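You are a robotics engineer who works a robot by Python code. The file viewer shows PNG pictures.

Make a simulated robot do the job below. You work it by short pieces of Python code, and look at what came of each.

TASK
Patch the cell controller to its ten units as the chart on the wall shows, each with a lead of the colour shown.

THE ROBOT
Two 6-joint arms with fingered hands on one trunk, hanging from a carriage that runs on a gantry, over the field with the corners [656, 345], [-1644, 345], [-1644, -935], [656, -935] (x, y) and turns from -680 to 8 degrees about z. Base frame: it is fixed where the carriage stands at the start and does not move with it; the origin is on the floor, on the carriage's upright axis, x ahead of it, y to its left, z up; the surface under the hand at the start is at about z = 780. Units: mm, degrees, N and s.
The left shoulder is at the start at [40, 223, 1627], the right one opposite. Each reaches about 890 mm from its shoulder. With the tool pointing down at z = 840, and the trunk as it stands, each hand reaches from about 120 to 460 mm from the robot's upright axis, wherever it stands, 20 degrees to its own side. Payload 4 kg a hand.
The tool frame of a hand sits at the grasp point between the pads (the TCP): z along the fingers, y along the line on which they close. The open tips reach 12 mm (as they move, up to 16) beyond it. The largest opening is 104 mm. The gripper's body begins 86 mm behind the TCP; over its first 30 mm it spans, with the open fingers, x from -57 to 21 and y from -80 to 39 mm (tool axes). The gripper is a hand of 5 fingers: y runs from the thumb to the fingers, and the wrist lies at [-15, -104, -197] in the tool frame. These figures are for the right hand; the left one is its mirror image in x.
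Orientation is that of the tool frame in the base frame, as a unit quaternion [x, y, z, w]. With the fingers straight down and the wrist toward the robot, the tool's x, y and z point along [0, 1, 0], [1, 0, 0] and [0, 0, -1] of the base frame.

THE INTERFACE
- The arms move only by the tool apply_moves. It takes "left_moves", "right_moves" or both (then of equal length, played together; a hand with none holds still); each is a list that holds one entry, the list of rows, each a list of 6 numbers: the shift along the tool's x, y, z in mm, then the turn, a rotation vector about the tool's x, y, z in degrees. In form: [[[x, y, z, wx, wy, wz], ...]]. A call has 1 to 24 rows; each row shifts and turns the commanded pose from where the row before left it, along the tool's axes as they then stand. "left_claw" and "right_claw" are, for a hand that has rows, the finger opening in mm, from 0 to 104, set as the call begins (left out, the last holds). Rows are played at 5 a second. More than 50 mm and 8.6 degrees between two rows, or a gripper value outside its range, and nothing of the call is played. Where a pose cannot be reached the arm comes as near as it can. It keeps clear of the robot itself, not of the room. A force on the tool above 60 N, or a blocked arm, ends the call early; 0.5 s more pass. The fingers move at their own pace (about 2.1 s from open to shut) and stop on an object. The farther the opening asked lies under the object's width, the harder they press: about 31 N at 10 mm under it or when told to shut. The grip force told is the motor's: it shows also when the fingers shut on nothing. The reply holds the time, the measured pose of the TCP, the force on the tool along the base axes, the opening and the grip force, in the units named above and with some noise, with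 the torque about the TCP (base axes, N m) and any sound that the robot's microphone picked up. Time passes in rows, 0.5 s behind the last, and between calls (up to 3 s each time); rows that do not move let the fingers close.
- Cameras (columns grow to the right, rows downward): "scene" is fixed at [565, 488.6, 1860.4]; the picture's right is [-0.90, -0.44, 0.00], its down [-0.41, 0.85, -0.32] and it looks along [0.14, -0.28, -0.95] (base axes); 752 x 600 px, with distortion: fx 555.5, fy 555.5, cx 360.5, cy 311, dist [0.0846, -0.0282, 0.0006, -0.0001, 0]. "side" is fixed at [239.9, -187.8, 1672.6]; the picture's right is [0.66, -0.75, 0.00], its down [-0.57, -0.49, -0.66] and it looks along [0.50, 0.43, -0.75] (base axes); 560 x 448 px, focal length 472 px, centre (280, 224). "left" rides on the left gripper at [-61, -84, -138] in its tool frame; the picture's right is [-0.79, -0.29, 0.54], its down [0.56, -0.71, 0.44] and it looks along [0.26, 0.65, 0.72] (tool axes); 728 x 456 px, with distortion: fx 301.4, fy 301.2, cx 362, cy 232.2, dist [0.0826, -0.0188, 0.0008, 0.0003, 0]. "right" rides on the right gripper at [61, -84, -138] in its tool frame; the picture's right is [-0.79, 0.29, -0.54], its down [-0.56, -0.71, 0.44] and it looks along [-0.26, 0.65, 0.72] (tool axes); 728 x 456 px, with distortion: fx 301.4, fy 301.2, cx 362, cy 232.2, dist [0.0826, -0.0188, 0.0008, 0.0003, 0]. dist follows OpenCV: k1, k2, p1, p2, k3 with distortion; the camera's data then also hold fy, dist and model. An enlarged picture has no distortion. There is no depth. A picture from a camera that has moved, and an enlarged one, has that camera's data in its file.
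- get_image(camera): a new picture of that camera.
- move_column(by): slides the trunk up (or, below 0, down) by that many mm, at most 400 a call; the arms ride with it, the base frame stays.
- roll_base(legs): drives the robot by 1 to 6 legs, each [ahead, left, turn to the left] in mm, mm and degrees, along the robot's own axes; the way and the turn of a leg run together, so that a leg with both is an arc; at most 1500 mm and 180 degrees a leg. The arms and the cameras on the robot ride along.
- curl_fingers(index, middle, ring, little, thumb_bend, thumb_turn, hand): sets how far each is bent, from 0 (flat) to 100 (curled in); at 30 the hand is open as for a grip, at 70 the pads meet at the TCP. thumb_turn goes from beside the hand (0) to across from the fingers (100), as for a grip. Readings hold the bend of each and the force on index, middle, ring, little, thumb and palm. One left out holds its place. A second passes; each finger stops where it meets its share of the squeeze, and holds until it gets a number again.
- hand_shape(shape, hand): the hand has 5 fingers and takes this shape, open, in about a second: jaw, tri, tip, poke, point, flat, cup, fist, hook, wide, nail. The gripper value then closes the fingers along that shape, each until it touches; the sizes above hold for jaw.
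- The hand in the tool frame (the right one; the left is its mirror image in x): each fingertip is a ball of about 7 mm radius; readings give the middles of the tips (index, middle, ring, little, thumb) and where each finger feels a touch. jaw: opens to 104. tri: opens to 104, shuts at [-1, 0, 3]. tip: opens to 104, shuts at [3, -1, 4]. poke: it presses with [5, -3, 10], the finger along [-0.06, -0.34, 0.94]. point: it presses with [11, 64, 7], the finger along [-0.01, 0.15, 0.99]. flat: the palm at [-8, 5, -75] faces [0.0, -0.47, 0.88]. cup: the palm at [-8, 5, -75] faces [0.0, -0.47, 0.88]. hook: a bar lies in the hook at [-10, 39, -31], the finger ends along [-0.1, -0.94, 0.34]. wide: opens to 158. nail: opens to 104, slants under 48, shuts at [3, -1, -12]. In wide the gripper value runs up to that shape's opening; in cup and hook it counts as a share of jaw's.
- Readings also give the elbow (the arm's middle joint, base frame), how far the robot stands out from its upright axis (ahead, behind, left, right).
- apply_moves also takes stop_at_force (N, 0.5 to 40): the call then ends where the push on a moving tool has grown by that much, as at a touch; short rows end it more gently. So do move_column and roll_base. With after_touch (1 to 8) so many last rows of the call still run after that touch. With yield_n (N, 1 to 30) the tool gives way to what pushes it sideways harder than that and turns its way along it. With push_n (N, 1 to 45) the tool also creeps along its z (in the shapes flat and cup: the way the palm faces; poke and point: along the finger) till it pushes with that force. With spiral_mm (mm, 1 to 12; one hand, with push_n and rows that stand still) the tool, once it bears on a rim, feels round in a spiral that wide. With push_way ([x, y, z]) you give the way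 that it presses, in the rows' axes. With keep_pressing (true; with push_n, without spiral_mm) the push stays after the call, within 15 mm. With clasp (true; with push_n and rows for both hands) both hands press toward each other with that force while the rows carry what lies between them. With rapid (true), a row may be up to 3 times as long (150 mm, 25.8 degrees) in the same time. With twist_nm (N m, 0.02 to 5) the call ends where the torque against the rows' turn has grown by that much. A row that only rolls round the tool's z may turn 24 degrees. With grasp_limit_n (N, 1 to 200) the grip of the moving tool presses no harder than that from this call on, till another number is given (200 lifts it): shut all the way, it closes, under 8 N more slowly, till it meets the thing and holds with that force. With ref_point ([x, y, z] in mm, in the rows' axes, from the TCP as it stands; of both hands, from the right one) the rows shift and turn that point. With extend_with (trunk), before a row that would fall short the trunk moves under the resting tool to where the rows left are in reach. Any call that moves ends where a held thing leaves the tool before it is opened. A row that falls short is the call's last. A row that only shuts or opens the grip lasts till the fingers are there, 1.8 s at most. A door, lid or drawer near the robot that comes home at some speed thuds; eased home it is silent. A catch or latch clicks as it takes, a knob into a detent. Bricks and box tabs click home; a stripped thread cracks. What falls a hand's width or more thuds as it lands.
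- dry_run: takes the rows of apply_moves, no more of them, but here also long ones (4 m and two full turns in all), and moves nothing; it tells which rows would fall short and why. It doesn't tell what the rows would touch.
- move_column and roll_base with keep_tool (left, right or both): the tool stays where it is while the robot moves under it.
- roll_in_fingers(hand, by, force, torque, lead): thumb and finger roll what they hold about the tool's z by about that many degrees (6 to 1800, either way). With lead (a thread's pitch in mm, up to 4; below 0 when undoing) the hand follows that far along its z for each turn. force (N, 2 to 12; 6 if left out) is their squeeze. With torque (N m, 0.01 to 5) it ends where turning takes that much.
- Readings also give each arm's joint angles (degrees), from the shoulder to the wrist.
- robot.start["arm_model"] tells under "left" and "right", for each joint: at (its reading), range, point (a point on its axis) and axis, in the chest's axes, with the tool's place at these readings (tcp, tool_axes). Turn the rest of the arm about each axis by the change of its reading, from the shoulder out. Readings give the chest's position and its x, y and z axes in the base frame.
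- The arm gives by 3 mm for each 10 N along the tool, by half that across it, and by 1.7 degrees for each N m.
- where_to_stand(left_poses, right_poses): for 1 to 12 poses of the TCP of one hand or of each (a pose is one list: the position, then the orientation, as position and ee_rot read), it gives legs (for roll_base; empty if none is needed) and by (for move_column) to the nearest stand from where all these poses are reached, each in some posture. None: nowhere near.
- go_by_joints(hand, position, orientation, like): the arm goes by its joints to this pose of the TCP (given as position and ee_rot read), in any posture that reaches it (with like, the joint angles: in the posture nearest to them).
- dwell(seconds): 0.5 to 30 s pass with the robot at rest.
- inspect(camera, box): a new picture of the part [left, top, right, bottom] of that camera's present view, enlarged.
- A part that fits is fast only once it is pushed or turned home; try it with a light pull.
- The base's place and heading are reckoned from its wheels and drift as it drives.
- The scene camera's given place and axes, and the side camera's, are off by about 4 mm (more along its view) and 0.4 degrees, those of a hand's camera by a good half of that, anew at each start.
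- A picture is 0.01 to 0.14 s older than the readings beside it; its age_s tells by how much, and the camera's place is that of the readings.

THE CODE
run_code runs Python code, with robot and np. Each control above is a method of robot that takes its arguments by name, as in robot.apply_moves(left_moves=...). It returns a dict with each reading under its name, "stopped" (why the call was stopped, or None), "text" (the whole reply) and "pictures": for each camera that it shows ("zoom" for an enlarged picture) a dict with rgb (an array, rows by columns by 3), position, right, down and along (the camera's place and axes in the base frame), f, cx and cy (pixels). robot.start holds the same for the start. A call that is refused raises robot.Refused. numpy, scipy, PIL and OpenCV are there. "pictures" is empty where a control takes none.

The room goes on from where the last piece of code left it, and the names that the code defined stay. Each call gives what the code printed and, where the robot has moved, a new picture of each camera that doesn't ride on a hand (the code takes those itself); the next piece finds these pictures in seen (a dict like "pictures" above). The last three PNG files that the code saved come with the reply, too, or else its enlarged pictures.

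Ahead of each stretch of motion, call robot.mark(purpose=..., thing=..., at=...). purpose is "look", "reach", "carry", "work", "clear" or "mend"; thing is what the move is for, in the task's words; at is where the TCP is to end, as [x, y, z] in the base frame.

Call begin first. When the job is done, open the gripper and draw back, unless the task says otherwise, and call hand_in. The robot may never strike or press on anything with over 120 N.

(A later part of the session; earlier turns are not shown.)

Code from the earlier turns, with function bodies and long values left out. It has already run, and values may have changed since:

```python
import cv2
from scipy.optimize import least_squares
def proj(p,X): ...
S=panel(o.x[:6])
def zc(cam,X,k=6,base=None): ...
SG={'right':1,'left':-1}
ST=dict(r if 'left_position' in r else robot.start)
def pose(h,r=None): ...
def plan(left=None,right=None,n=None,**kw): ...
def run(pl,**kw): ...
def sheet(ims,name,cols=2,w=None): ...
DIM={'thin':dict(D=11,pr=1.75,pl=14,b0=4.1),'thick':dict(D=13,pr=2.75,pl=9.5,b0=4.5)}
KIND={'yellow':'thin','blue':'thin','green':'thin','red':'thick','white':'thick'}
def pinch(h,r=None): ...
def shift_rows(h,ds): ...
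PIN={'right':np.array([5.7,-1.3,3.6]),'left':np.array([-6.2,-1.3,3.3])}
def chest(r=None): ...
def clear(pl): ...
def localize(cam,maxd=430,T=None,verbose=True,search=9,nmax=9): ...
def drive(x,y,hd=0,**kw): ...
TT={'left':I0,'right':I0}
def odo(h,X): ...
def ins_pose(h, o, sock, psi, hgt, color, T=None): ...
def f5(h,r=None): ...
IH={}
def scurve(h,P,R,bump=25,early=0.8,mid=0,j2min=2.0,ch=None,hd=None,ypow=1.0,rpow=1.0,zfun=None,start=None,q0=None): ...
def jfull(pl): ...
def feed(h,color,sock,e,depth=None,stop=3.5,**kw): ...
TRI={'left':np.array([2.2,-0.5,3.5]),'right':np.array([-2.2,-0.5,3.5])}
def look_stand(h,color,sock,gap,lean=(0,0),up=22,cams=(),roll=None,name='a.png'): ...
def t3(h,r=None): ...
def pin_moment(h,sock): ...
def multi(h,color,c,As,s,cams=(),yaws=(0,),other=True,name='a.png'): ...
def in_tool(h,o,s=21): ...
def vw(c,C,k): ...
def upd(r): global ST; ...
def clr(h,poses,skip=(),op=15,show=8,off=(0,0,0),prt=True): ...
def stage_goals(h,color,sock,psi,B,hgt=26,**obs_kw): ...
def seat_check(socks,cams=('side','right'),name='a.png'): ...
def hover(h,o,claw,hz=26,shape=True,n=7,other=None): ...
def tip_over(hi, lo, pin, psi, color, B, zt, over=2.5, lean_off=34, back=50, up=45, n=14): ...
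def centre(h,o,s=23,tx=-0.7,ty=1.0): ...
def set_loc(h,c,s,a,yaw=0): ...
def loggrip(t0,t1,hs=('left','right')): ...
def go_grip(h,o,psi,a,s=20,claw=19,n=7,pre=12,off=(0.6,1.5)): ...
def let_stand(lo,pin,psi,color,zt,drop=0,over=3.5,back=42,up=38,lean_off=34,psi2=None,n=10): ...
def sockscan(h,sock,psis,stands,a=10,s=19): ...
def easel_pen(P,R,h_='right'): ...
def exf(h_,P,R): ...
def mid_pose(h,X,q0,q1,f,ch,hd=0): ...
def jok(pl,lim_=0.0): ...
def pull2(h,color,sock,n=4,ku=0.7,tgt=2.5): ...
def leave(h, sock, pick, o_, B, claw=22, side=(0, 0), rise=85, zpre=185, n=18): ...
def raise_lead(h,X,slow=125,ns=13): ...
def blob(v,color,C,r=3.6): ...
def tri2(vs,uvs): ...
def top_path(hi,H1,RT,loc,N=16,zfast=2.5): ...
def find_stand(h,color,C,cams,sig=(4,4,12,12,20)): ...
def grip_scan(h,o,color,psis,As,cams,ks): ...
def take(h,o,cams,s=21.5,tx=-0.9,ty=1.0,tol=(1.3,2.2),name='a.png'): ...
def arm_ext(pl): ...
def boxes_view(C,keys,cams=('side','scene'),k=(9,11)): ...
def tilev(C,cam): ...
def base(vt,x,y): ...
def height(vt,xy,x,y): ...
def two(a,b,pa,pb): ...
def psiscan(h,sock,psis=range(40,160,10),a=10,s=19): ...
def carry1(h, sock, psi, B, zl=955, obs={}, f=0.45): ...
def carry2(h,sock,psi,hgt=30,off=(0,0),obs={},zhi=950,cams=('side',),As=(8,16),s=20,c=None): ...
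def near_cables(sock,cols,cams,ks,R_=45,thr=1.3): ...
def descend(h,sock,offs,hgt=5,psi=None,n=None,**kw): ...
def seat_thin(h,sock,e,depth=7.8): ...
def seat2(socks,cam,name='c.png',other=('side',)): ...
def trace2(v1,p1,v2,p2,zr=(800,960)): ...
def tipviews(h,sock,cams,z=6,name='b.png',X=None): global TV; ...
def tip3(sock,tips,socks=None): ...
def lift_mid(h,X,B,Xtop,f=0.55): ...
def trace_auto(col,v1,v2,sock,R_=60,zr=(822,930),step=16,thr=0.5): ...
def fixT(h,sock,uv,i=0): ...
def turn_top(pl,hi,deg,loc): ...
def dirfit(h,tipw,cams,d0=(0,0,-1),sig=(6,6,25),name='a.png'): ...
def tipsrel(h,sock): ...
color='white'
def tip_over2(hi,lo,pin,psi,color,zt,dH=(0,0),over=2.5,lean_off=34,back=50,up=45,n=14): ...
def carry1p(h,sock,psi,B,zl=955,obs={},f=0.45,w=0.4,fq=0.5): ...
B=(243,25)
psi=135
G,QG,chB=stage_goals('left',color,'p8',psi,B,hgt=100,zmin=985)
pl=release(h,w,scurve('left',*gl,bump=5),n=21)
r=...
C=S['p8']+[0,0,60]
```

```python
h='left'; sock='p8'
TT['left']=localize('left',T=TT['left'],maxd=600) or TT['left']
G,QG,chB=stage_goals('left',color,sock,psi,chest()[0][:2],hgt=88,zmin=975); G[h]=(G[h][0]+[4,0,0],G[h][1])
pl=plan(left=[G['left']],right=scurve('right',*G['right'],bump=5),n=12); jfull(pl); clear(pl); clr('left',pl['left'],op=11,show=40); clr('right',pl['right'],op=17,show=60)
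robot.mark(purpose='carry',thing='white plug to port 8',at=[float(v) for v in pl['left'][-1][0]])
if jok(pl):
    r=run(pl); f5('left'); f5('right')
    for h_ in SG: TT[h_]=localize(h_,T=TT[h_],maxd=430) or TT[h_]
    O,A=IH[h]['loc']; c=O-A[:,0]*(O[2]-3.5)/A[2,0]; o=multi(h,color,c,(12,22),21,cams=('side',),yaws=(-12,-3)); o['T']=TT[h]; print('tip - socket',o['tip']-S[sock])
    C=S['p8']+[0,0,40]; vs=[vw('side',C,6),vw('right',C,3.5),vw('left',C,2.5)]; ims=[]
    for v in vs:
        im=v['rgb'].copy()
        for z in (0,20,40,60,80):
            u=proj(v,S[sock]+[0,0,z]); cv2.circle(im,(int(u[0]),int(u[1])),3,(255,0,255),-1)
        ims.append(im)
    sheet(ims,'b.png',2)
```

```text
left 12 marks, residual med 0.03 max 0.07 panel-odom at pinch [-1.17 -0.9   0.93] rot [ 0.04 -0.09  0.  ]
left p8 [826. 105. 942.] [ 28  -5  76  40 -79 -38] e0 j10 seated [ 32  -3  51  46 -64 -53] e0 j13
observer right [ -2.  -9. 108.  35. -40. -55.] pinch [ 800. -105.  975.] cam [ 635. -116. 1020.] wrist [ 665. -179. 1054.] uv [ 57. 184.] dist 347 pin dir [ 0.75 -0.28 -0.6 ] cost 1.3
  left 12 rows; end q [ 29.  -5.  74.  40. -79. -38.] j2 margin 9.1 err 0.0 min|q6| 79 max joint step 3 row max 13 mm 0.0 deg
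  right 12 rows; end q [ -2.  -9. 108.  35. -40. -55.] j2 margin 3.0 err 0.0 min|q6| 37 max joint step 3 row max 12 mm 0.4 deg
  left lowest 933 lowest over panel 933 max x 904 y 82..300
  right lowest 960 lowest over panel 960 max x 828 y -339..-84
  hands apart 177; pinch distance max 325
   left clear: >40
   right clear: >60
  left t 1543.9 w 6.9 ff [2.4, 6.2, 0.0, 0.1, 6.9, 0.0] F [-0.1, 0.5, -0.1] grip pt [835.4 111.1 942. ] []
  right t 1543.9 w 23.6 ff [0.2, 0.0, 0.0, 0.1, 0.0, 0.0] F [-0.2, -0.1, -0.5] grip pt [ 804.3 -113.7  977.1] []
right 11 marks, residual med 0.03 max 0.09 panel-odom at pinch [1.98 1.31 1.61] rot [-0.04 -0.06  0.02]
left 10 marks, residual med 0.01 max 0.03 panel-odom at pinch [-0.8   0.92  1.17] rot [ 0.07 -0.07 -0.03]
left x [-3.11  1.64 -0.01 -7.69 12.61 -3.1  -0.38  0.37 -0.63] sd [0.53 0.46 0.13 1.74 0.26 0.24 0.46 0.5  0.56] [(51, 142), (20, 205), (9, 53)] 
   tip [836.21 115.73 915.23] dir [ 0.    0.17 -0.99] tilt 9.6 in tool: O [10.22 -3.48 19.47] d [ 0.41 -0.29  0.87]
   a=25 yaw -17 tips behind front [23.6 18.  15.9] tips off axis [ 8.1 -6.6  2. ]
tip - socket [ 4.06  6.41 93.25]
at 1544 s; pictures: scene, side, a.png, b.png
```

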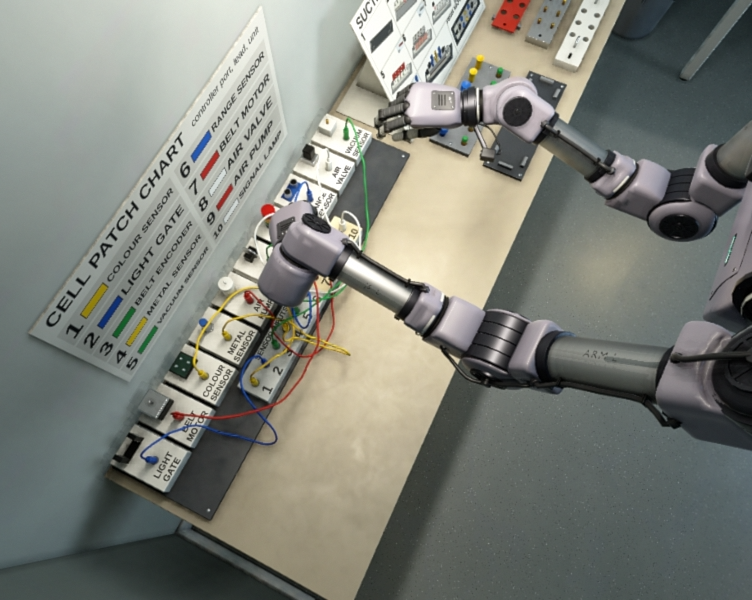

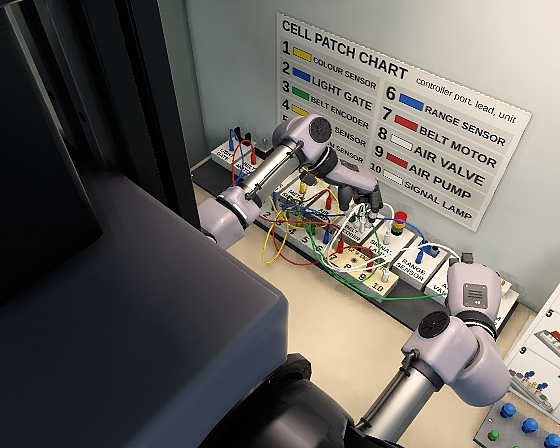

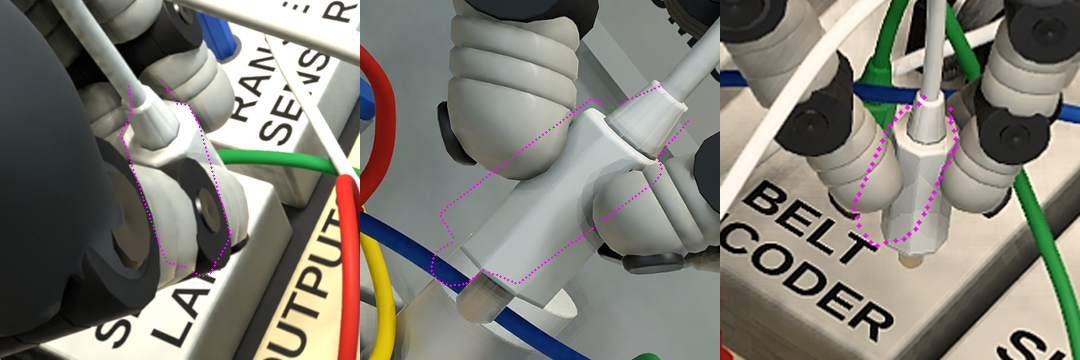

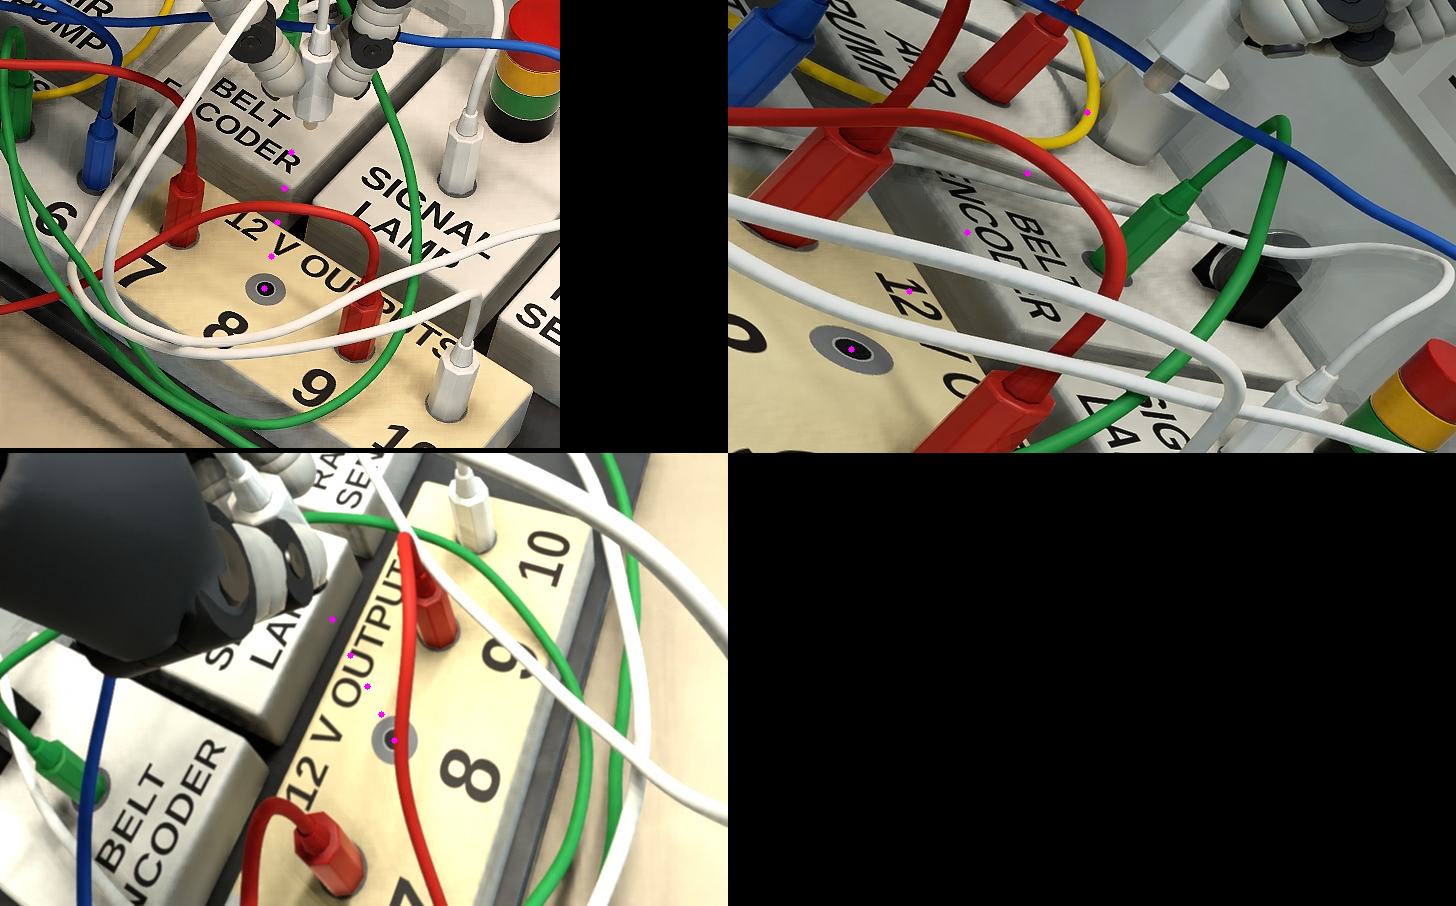

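```python
Xb,res=tri2([vs[0],vs[1]],[np.array([310,122.]),np.array([1160-728,77.])]); print(Xb-S[sock],res)
o=dirfit(h,Xb-[0,0,2.7],('right','side','left'),d0=(0,0,-1)); print('tip - socket',o['tip']-S[sock])
o0=np.r_[S[sock][:2],0,0]
print('red9',(trace2(vs[0],[(372,265),(360,228),(320,210),(280,205),(240,210),(200,225),(160,248)],vs[1],[(330,360),(380,300),(392,250),(365,195),(310,155),(240,125),(150,115),(0,117)])-o0).round(0).tolist())
print('green3',(trace2(vs[0],[(385,95),(405,150),(415,220),(412,290),(395,350)],vs[1],[(555,120),(545,190),(510,270),(470,340),(400,400),(300,445)])-o0).round(0).tolist())
print('own',(trace2(vs[0],[(250,340),(300,325),(350,300),(400,275),(450,252),(500,236)],vs[1],[(0,245),(100,295),(200,330),(330,360),(450,385),(600,420),(725,450)])-o0).round(0).tolist())
```

```text
[ 3.07 -3.31 96.87] 0.7388072536132313
[(0.69, [0.13, 0.11]), (0.38, [0.13, 0.24]), (0.73, [-0.12, -0.04]), (0.53, [0.09, 0.19]), (0.73, [-0.12, -0.04])]
dir [-0.12 -0.04 -0.99] [(28, 218), (21, 61), (35, 135)]
   in tool: at tips level [1.5 5.7] s 19.5 a 12 yaw -13
tip - socket [ 3.03 -3.28 93.64]
red9 [[0.0, -39.0, 870.0, 0.0], [14.0, -26.0, 867.0, 0.0], [-11.0, -20.0, 896.0, 0.0], [-15.0, -7.0, 892.0, 0.0], [-19.0, 6.0, 882.0, 0.0], [-24.0, 18.0, 868.0, 1.0], [-31.0, 29.0, 852.0, 24.0]]
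green3 [[40.0, -12.0, 907.0, 3.0], [13.0, -36.0, 920.0, 1.0], [24.0, -41.0, 876.0, 0.0], [5.0, -54.0, 864.0, 0.0], [-17.0, -63.0, 858.0, 18.0]]
own [[-50.0, -23.0, 862.0, 2.0], [-32.0, -32.0, 861.0, 1.0], [-13.0, -40.0, 864.0, 1.0], [3.0, -49.0, 870.0, 0.0], [19.0, -59.0, 876.0, 0.0], [30.0, -71.0, 884.0, 1.0]]
at 1544 s; pictures: a.png
```

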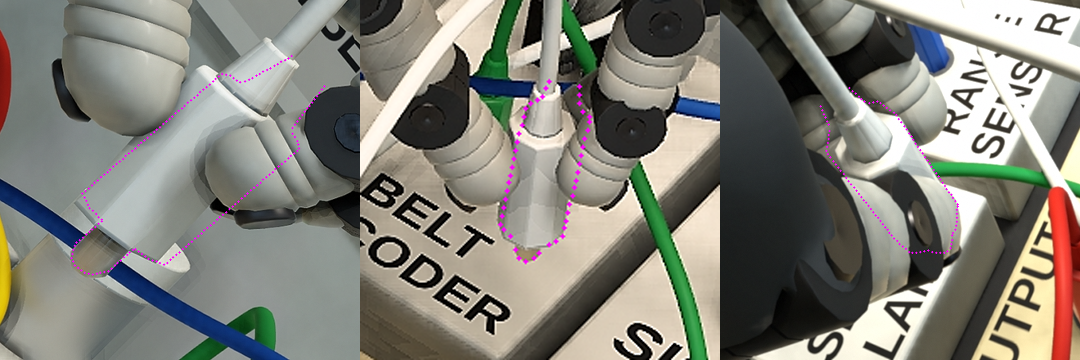

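```python
Cc=Xb+[0,0,22]; pv=[vw('right',Cc,6),vw('side',Cc,6),vw('left',Cc,4)]
def crops(pv,C,name='a.png',ppm=8,sz=560):
    global CR; CR=[]; ims=[]
    for v in pv:
        u=proj(v,C); k=ppm*30/np.linalg.norm(proj(v,C+v['right']*30)-u); M=np.array([[k,0,sz/2-k*u[0]],[0,k,sz/2-k*u[1]]]); CR.append((v,M,sz)); ims.append(cv2.warpAffine(v['rgb'],M,(sz,sz),flags=cv2.INTER_CUBIC))
    sheet(ims,name,len(ims))
def ctri(pts,X0):
    f=lambda X:np.concatenate([M@np.r_[proj(v,X),1]+[sz*i,0]-np.array(t) for i,((v,M,sz),t) in enumerate(zip(CR,pts)) if t is not None])
    o_=least_squares(f,X0); print(o_.x.round(1),'res',o_.fun.round(0)); return o_.x
crops(pv,Cc)
```

```text
at 1544 s; pictures: a.png
```

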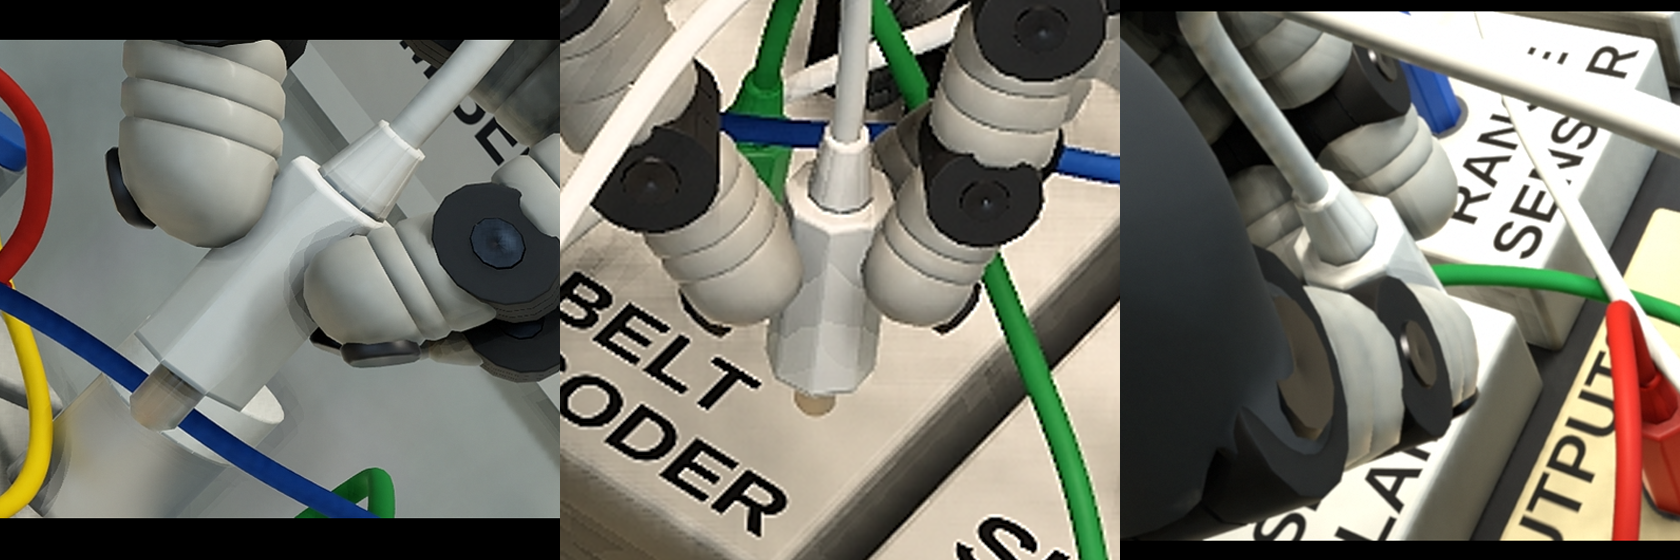

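```python
Xp=ctri([(154,407),(815,399),None],Xb); Xt=ctri([(404,138),(849,143),(1315,193)],Xb+[0,0,45]); Xt2=ctri([(404,138),(849,143),None],Xb+[0,0,45])
def set_from(h,Xp,Xt):
    d=(Xp-Xt)/np.linalg.norm(Xp-Xt); pl_=DIM[KIND[color]]['pl']; tip=Xp+d*DIM[KIND[color]]['pr']; y=pose(h)[1][:,1]; y=y-d*(y@d); y/=np.linalg.norm(y); A=np.stack([d,y,np.cross(d,y)],1)
    o=dict(O=tip-d*pl_,A=A,tip=tip,T=TT[h]); p,R=pose(h); o['loc']=(R.T@(odo(h,o['O'])-p),R.T@TT[h][0].T@A); print('length %.1f dir'%np.linalg.norm(Xp-Xt),d.round(3)); in_tool(h,o); IH[h]=o; return o
o=set_from(h,Xp,Xt2); print(o['tip']-S[sock])
```

```text
[835.4 106.1 917.7] res [-1. -0.  1. -0.]
[836.7 109.6 963.4] res [-4.  3. -2. -5.  2. -3.]
[835.6 108.5 964.3] res [-1. -0.  1. -1.]
length 46.7 dir [-0.01 -0.05 -1.  ]
   in tool: at tips level [-0.5  3.5] s 20.2 a 16 yaw -8
[ 3.22 -3.33 92.96]
at 1544 s; pictures: none, as the robot has not moved
```

```python
P_,R_=ins_pose(h,IH[h],sock,135,0,color)
wps=[(P_+[9,0,72],R_),(P_+[8,0,38],R_),(P_+[1.2,0,14],R_),(P_+[0.5,0,6],R_)]
pl=plan(left=wps,n=11); jfull(pl); clr(h,pl[h],op=11,show=14); p_=P_-R_@PIN[h]; clr(h,[(p_-[0,0,11],R_)],op=11,show=14)
robot.mark(purpose='carry',thing='white plug to port 8',at=[float(v) for v in pl[h][-1][0]])
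if jok(pl):
    r=run(pl); f5(h); print('tracking',(pinch(h)-wps[-1][0]).round(1))
    for h_ in SG: TT[h_]=localize(h_,T=TT[h_],maxd=430) or TT[h_]
    Cc=S[sock]+[0,0,26]; pv=[vw('right',Cc,6),vw('side',Cc,6),vw('left',Cc,4)]; crops(pv,Cc)
```

```text
left 11 rows; end q [ 30.  -5.  59.  40. -67. -48.] j2 margin 10.1 err 0.0 min|q6| 67 max joint step 2 row max 9 mm 1.2 deg
   left clear: >14
   left clear: p7/rDIP 10 @0, ctrl/ttip 11 @0, p9/iDIP 13 @0
  left t 1546.6 w 6.9 ff [2.5, 6.0, 0.0, 0.0, 6.8, 0.1] F [-0.1, -0.2, -0.6] grip pt [833.9 112.  853.3] []
tracking [ 1.4 -0.9 -2. ]
right 8 marks, residual med 0.02 max 0.02 panel-odom at pinch [2.1  1.26 1.66] rot [-0.03  0.01  0.03]
left 8 marks, residual med 0.01 max 0.03 panel-odom at pinch [-0.95 -0.4   1.11] rot [ 0.06 -0.06 -0.09]
at 1547 s; pictures: scene, side, a.png
```

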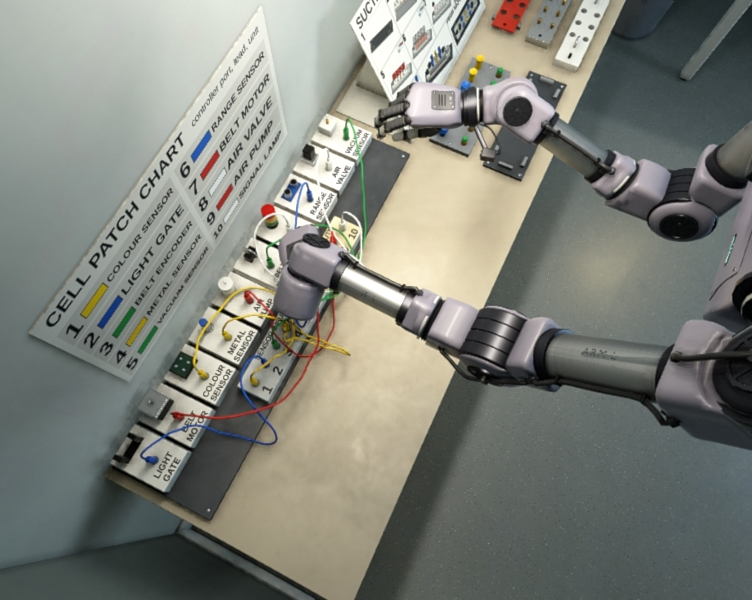

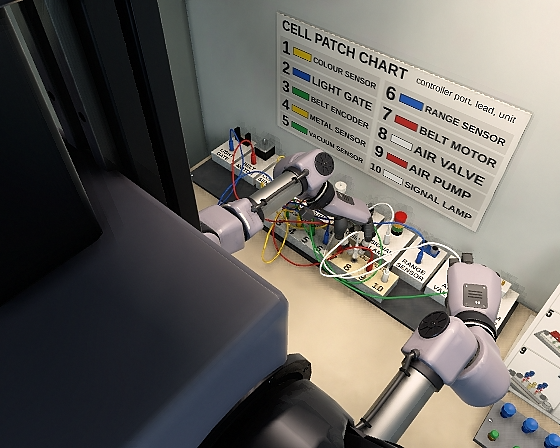

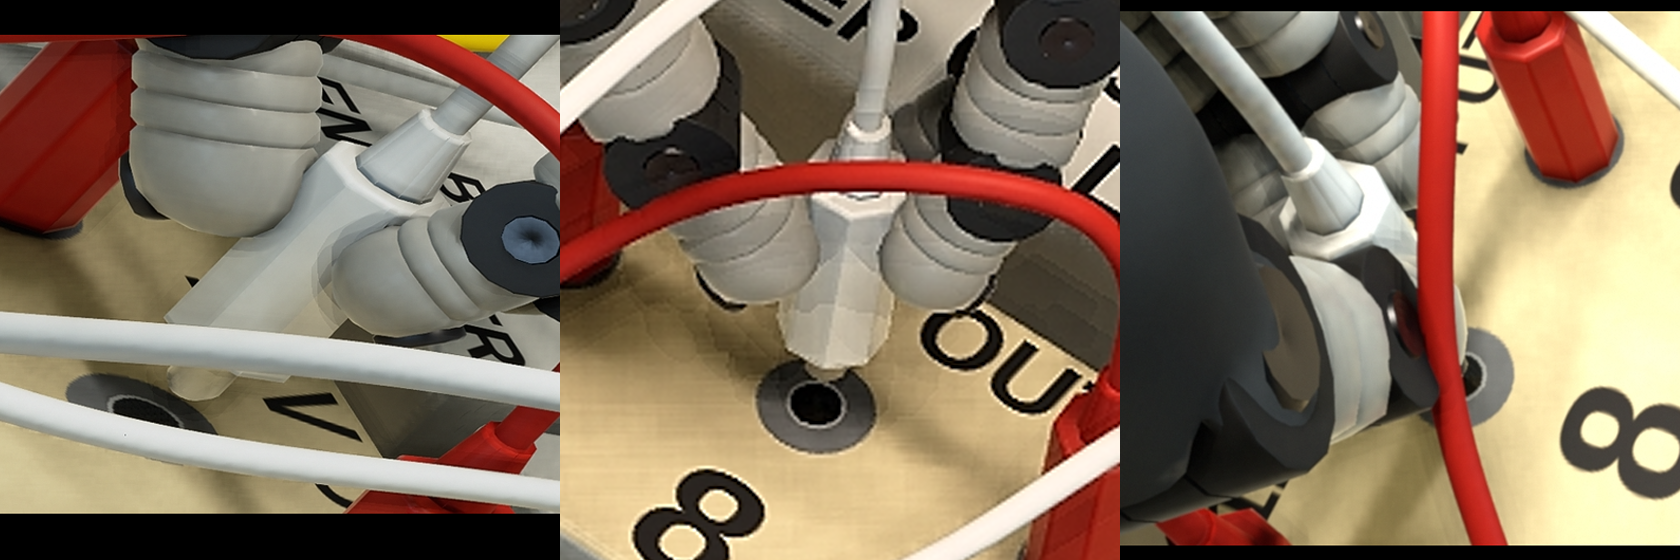

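```python
for i,(v,M,sz) in enumerate(CR): print(M@np.r_[proj(v,S[sock]),1]+[sz*i,0])
Xs=ctri([(142,414),(816,405),None],S[sock]); Xp=ctri([(190,378),(826,362),None],S[sock]+[0,0,8]); Xt=ctri([(446,122),(868,124),None],S[sock]+[0,0,55])
o=set_from(h,Xp,Xt); e=o['tip']-S[sock]; print(e,o['tip']-Xs)
```

```text
[142.35 418.29]
[815.3 405.4]
[1459.97  377.98]
[831.4 108.9 823. ] res [ 0. -0. -1.  0.]
[833.2 109.7 829.5] res [ 1.  0. -1.  1.]
[833.7 110.3 876.8] res [-1. -0.  1. -1.]
length 47.3 dir [-0.01 -0.01 -1.  ]
   in tool: at tips level [1.5 1. ] s 18.6 a 15 yaw -8
[1.07 0.33 4.8 ] [1.78 0.71 3.76]
at 1547 s; pictures: none, as the robot has not moved
```

```python
keep=IH[h]
e=feed(h,color,sock,np.array([1.35,0.5,4.4]),depth=4.5,stop=3,side=True); print(e); f5(h); t3(h)
Cc=S[sock]+[0,0,20]; pv=[vw('right',Cc,6),vw('side',Cc,6),vw('left',Cc,4)]; crops(pv,Cc,'b.png')
```

```text
left t 1548.6 w 8.8 ff 1.4 1.7 F [0.0, 1.1, 0.0] tips [[-6.0, 9.4, 4.1], [1.1, -14.0, 4.1]]  I off(up-side,axial) [3.1 0.7] T off(up-side,axial) [-1.1  0.2] pinch [824.7 107.4 848.5] stopped in row 6 (left hand): the force on the tool changed by as much as was asked; the commanded pose now lies on the row's line, as far along as the tool got 
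   moved [-2.7  0.3 -7.1]
left 9 marks, residual med 0.05 max 0.20 panel-odom at pinch [0.14 0.57 1.66] rot [ 0.   -0.03  0.03]
right 8 marks, residual med 0.01 max 0.02 panel-odom at pinch [2.21 1.26 1.7 ] rot [-0.02  0.02  0.04]
left x [ 0.33  1.16 -0.2  -2.3  -2.53 -0.11  0.32 -0.41 -0.21] sd [0.47 0.4  0.08 0.7  0.21 0.1  0.36 0.43 0.47] [(52, 124), (93, 211), (30, 51)] 
   tip [832.05 109.04 819.72] dir [-0.04 -0.04 -1.  ] tilt 3.5 in tool: O [ 5.79 -0.54 21.85] d [ 0.21 -0.14  0.97]
   pinch 18.7 behind the front; axis - pinch (base) [ 6.19 -0.19 -0.25]
   tip - socket [-0.09 -0.28 -2.25]
[-0.09 -0.28 -2.25]
  left t 1548.6 w 8.8 ff [1.4, 1.6, 0.1, 0.0, 1.7, 0.0] F [0.0, 1.1, 0.0] grip pt [831.2 112.3 846.2] ["stopped in row 6 (left hand): the force on the tool changed by as much as was asked; the commanded pose now lies on the row's line, as far along as the tool got"]
   tips [[-6.0, 9.4, 4.1], [9.6, 9.7, 5.2], [1.1, -14.0, 4.1]] touch [[-3.0, 5.3, 2.9], [6.3, 5.9, 6.7], [0.3, -5.4, 5.2]] tq [0.02, -0.03, -0.03]
at 1549 s; pictures: scene, side, a.png, b.png
```

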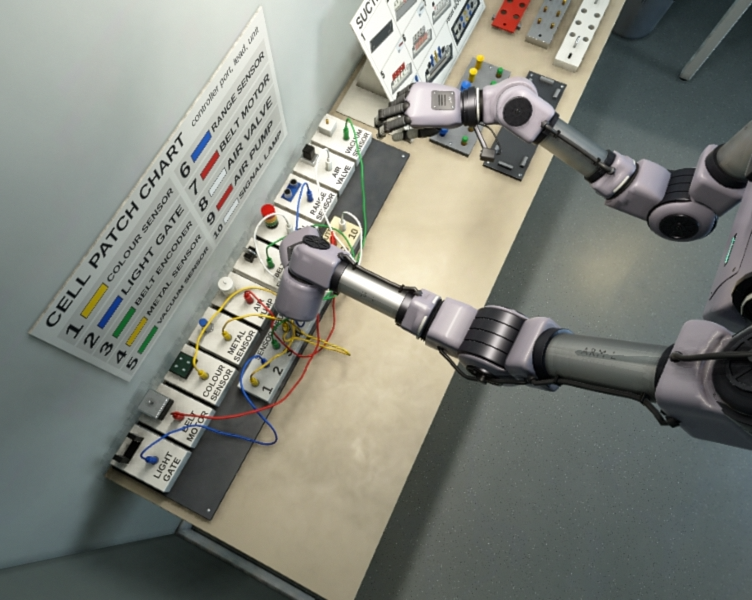

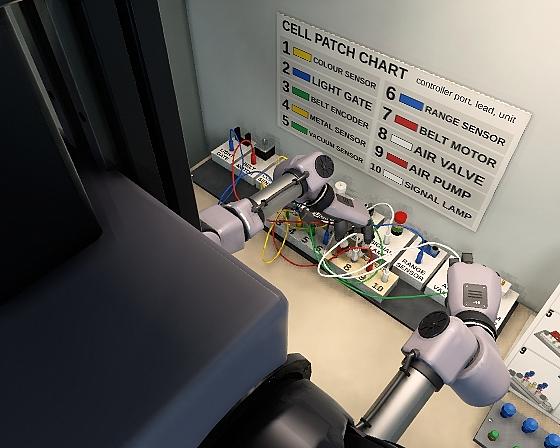

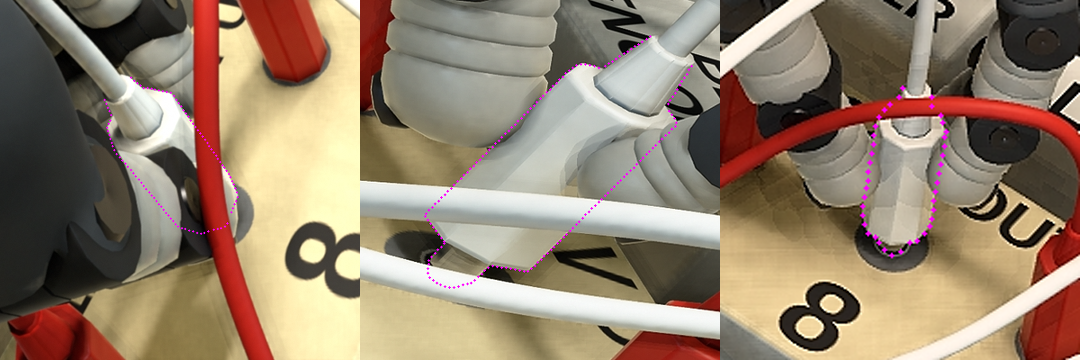

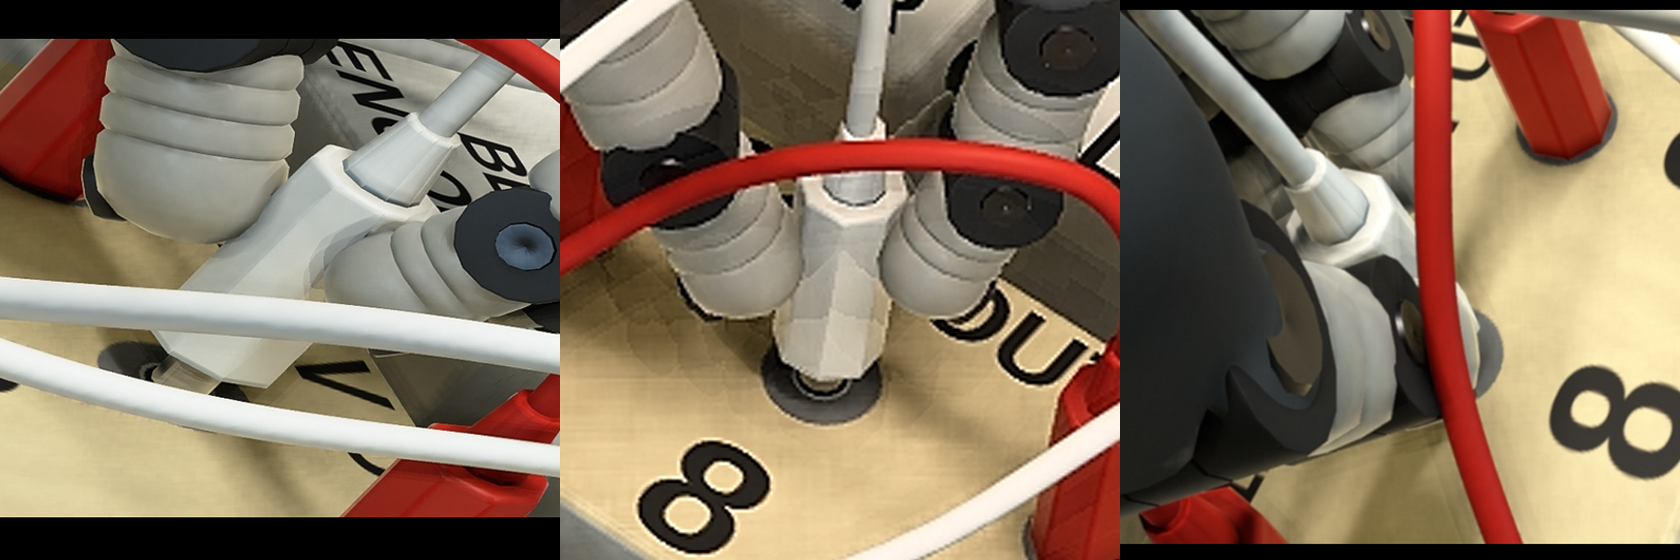

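```python
robot.mark(purpose='work',thing='press white plug home in p8',at=[float(v) for v in pose(h)[0]-[0,0,7]])
r=upd(robot.curl_fingers(hand=h,index=71,middle=71.2,thumb_bend=71.1,thumb_turn=100)); f5(h); t3(h); print(pin_moment(h,sock))
oo=look_stand(h,color,sock,7,up=19,cams=('side',)); tipsrel(h,sock)
```

```text
left t 1550.0 w 6.1 ff [5.1, 8.1, 0.0, 0.0, 10.6, 0.1] F [0.0, 0.1, 0.2] grip pt [832.  112.2 845.5] []
   tips [[-6.7, 8.1, 3.2], [9.7, 8.0, 3.9], [0.0, -12.4, 4.1]] touch [[-3.5, 3.7, 1.7], [5.7, 5.3, 6.8], [1.1, -7.0, 3.9]] tq [0.0, 0.01, 0.02]
(array([-3.3 , 10.14]), array([-0.35, -0.11,  0.  ]))
   p8 gap 7.5 lean (x,y) [0.9 5. ] roll -38 sd [0.26 0.16 0.17] [(48, 120), (85, 212), (26, 51)]
   plug axis - grip centre [ 0.5 -0.7  1. ] in tool [-0.4  1.  -0.8]
   tips - socket [[-0.2, -8.6, 29.3], [11.2, 2.0, 24.1], [-10.0, 9.8, 23.7]]
at 1550 s; pictures: scene, side, a.png
```

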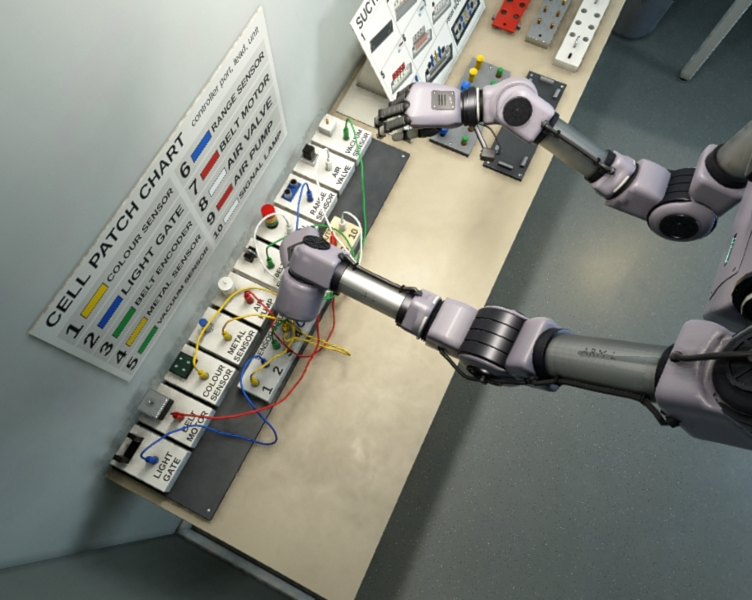

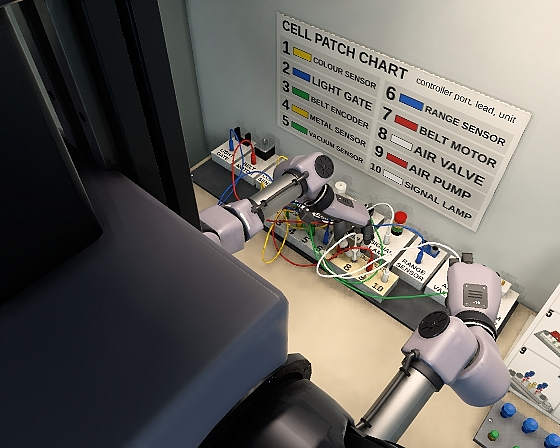

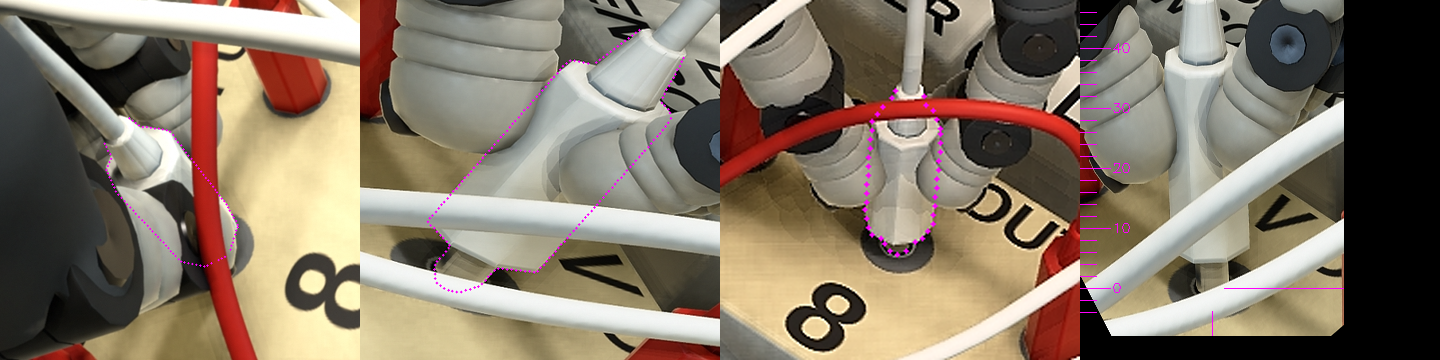

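```python
r=upd(robot.apply_moves(left_moves=shift_rows(h,[[-0.3,-1.2,-0.5],[-0.3,-1.0,-1.0],[-0.2,0,-1.0]]),stop_at_force=8)); f5(h); t3(h); print(pin_moment(h,sock))
oo=look_stand(h,color,sock,6,up=19,cams=('side',)); tipsrel(h,sock)
```

```text
left t 1551.3 w 6.6 ff [4.9, 5.3, 0.1, 0.1, 9.0, 0.1] F [-1.1, 1.7, 4.2] grip pt [833.  111.8 845.9] []
   tips [[-6.1, 9.5, 3.7], [10.2, 8.4, 2.6], [0.0, -12.4, 4.1]] touch [[-2.9, 5.2, 3.4], [5.8, 5.3, 6.0], [-0.4, -6.6, 4.9]] tq [0.04, 0.03, 0.01]
(array([-17.53,  -1.19]), array([ 0.04, -0.59,  0.  ]))
   p8 gap 6.8 lean (x,y) [-1.5 -2.4] roll -33 sd [0.39 0.35 0.38] [(14, 126), (74, 203), (20, 44)]
   plug axis - grip centre [-1.7 -2.1  1.2] in tool [-2.9  0.5 -0.3]
   tips - socket [[2.2, -11.4, 28.1], [13.1, 0.3, 24.5], [-8.8, 7.8, 22.9]]
at 1552 s; pictures: scene, side, a.png
```

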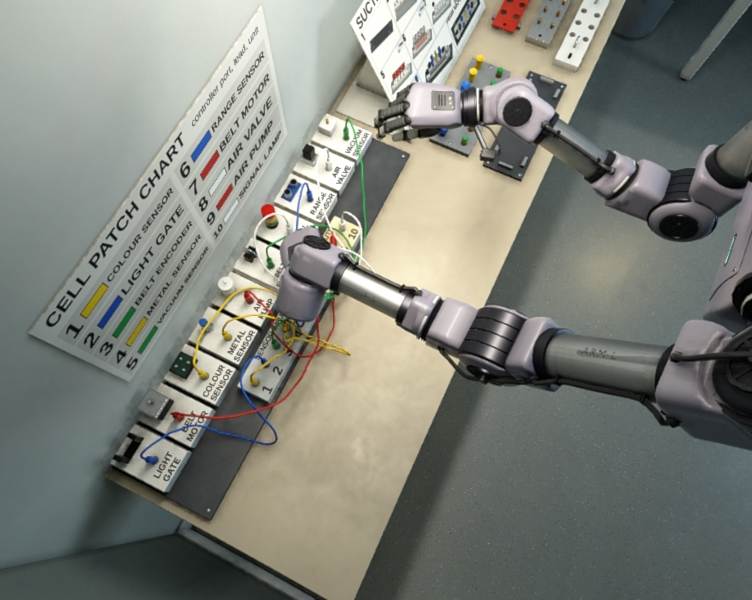

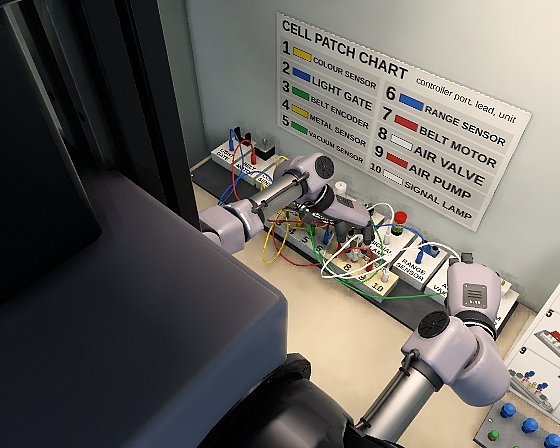

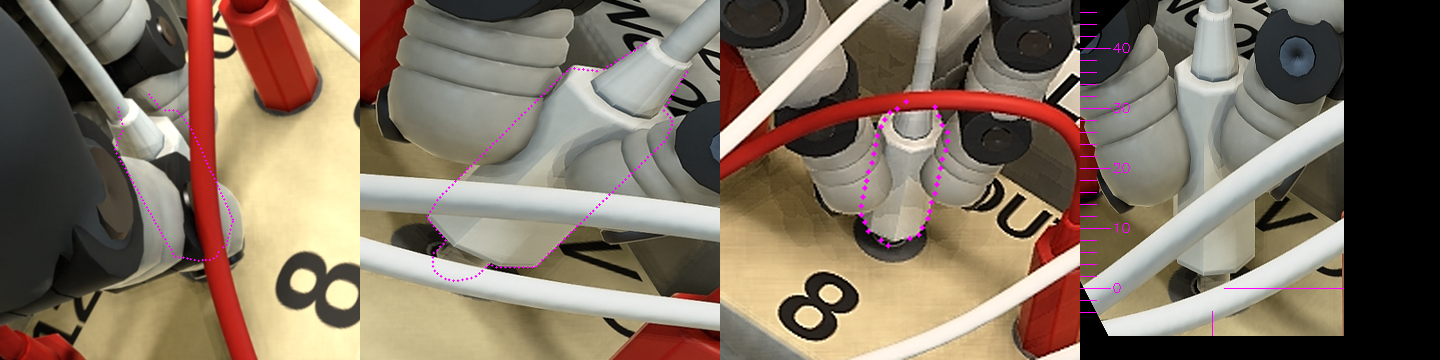

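```python
r=upd(robot.curl_fingers(hand=h,index=71.5,middle=71.5,thumb_bend=71.6,thumb_turn=100)); f5(h); t3(h); print(pin_moment(h,sock))
Cc=S[sock]+[0,0,22]; pv=[vw('right',Cc,6),vw('side',Cc,6),vw('left',Cc,4)]; crops(pv,Cc,'b.png'); tipsrel(h,sock)
```

```text
left t 1552.5 w 5.1 ff [9.1, 13.9, 0.0, 0.0, 19.4, 0.0] F [1.1, 0.9, 2.1] grip pt [831.9 110.4 844.8] []
   tips [[-6.7, 3.3, 3.6], [10.6, 6.8, 3.0], [4.8, -13.7, 2.6]] touch [[-2.0, 0.5, 2.0], [6.5, 3.2, 4.7], [3.7, -9.6, 3.3]] tq [-0.01, -0.02, 0.02]
(array([-42.31,  13.7 ]), array([-0.49, -1.53,  0.  ]))
   tips - socket [[-3.6, -8.8, 26.3], [11.1, 0.2, 22.7], [-7.3, 10.9, 21.7]]
at 1553 s; pictures: scene, side, b.png
```

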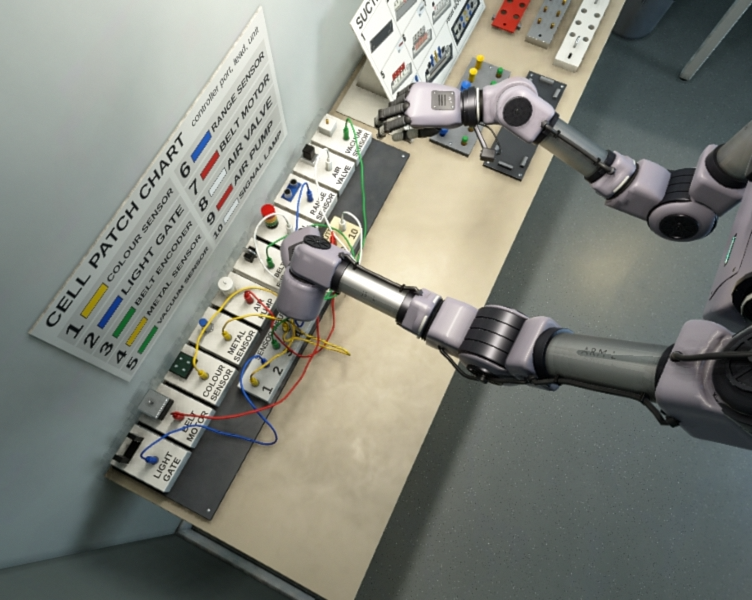

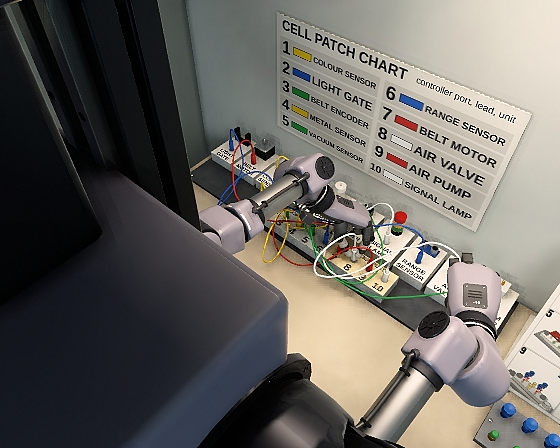

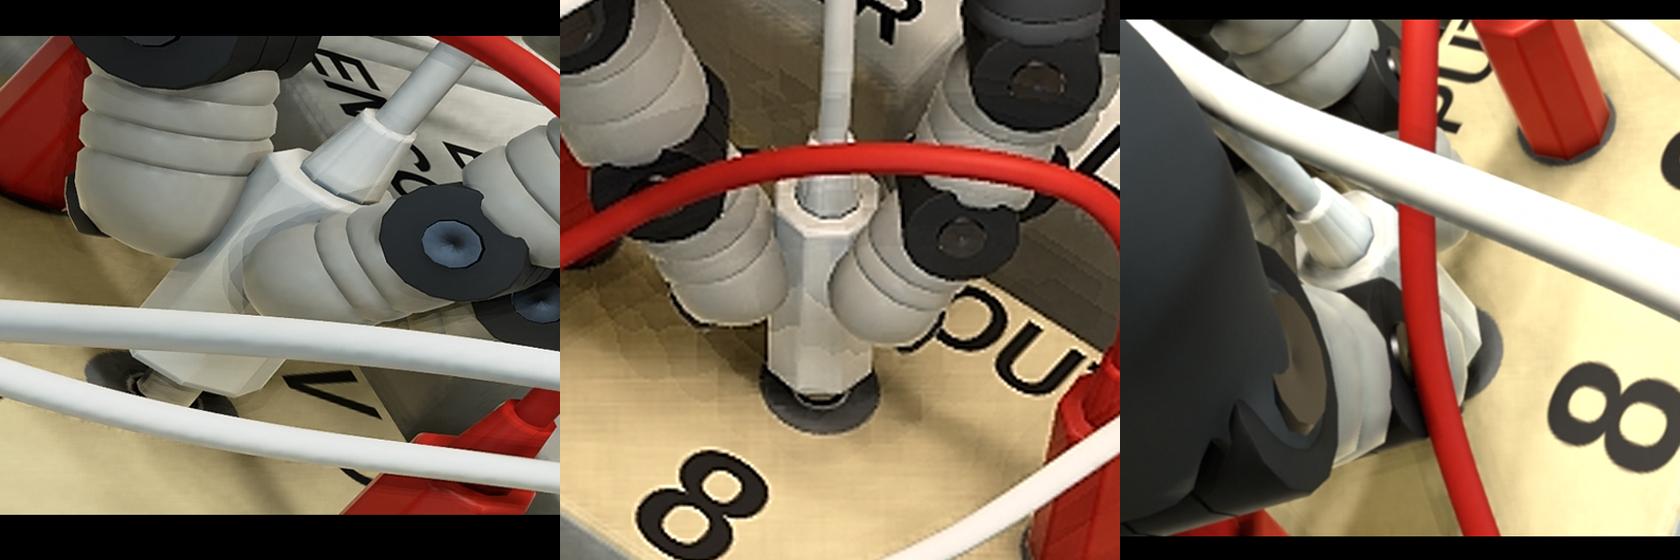

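```python
Xt=ctri([(389,124),(832,134),(1312,203)],S[sock]+[0,0,46]); Xt=ctri([(389,124),(832,134),None],S[sock]+[0,0,46]); v=Xt-S[sock]+[0,0,1]; print(v,np.degrees(v[:2]/v[2]),'gap',v[2]-1-40)
```

```text
[832.1 114.1 868.2] res [ 3. -2. -0.  5. -2.  1.]
[833.1 115.  867.2] res [ 2.  0. -3.  2.]
[ 0.93  5.67 46.27] [1.16 7.03] gap 5.266631840855439
at 1553 s; pictures: none, as the robot has not moved
```

```python
g0=pose(h)[0]+pose(h)[1]@TRI[h]
r=upd(robot.apply_moves(left_moves=shift_rows(h,[[-0.4,-1.7,-1.2],[-0.8,-0.7,-2.6],[-0.8,0.1,-2.7],[-0.8,0.3,-2.7],[-0.7,0.3,-2.7]]),stop_at_force=22)); f5(h); t3(h); sn='snap' in r['text']; print(pin_moment(h,sock),sn,(pose(h)[0]+pose(h)[1]@TRI[h]-g0).round(1))
Cc=S[sock]+[0,0,20]; pv=[vw('right',Cc,6),vw('side',Cc,6),vw('left',Cc,4)]; crops(pv,Cc,'b.png'); tipsrel(h,sock)
```

```text
left t 1554.2 w 0.0 ff [5.9, 19.0, 0.1, 0.0, 16.8, 0.0] F [4.3, 1.0, 2.8] grip pt [831.3 109.1 836.4] ['heard: snap']
   tips [[-6.3, 10.2, 4.0], [10.3, 8.7, 2.9], [-8.5, -3.4, 1.4]] touch [[-3.6, 5.2, 2.8], [7.0, 6.2, 4.9], [-5.4, 0.7, 0.3]] tq [0.0, -0.09, 0.01]
(array([-14.37,  22.59]), array([-1.09, -0.7 ,  0.  ])) True [-0.6 -1.3 -8.4]
   tips - socket [[0.8, -14.8, 18.4], [11.6, -2.6, 14.8], [-10.0, -6.0, 19.5]]
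at 1554 s; pictures: scene, side, b.png
```

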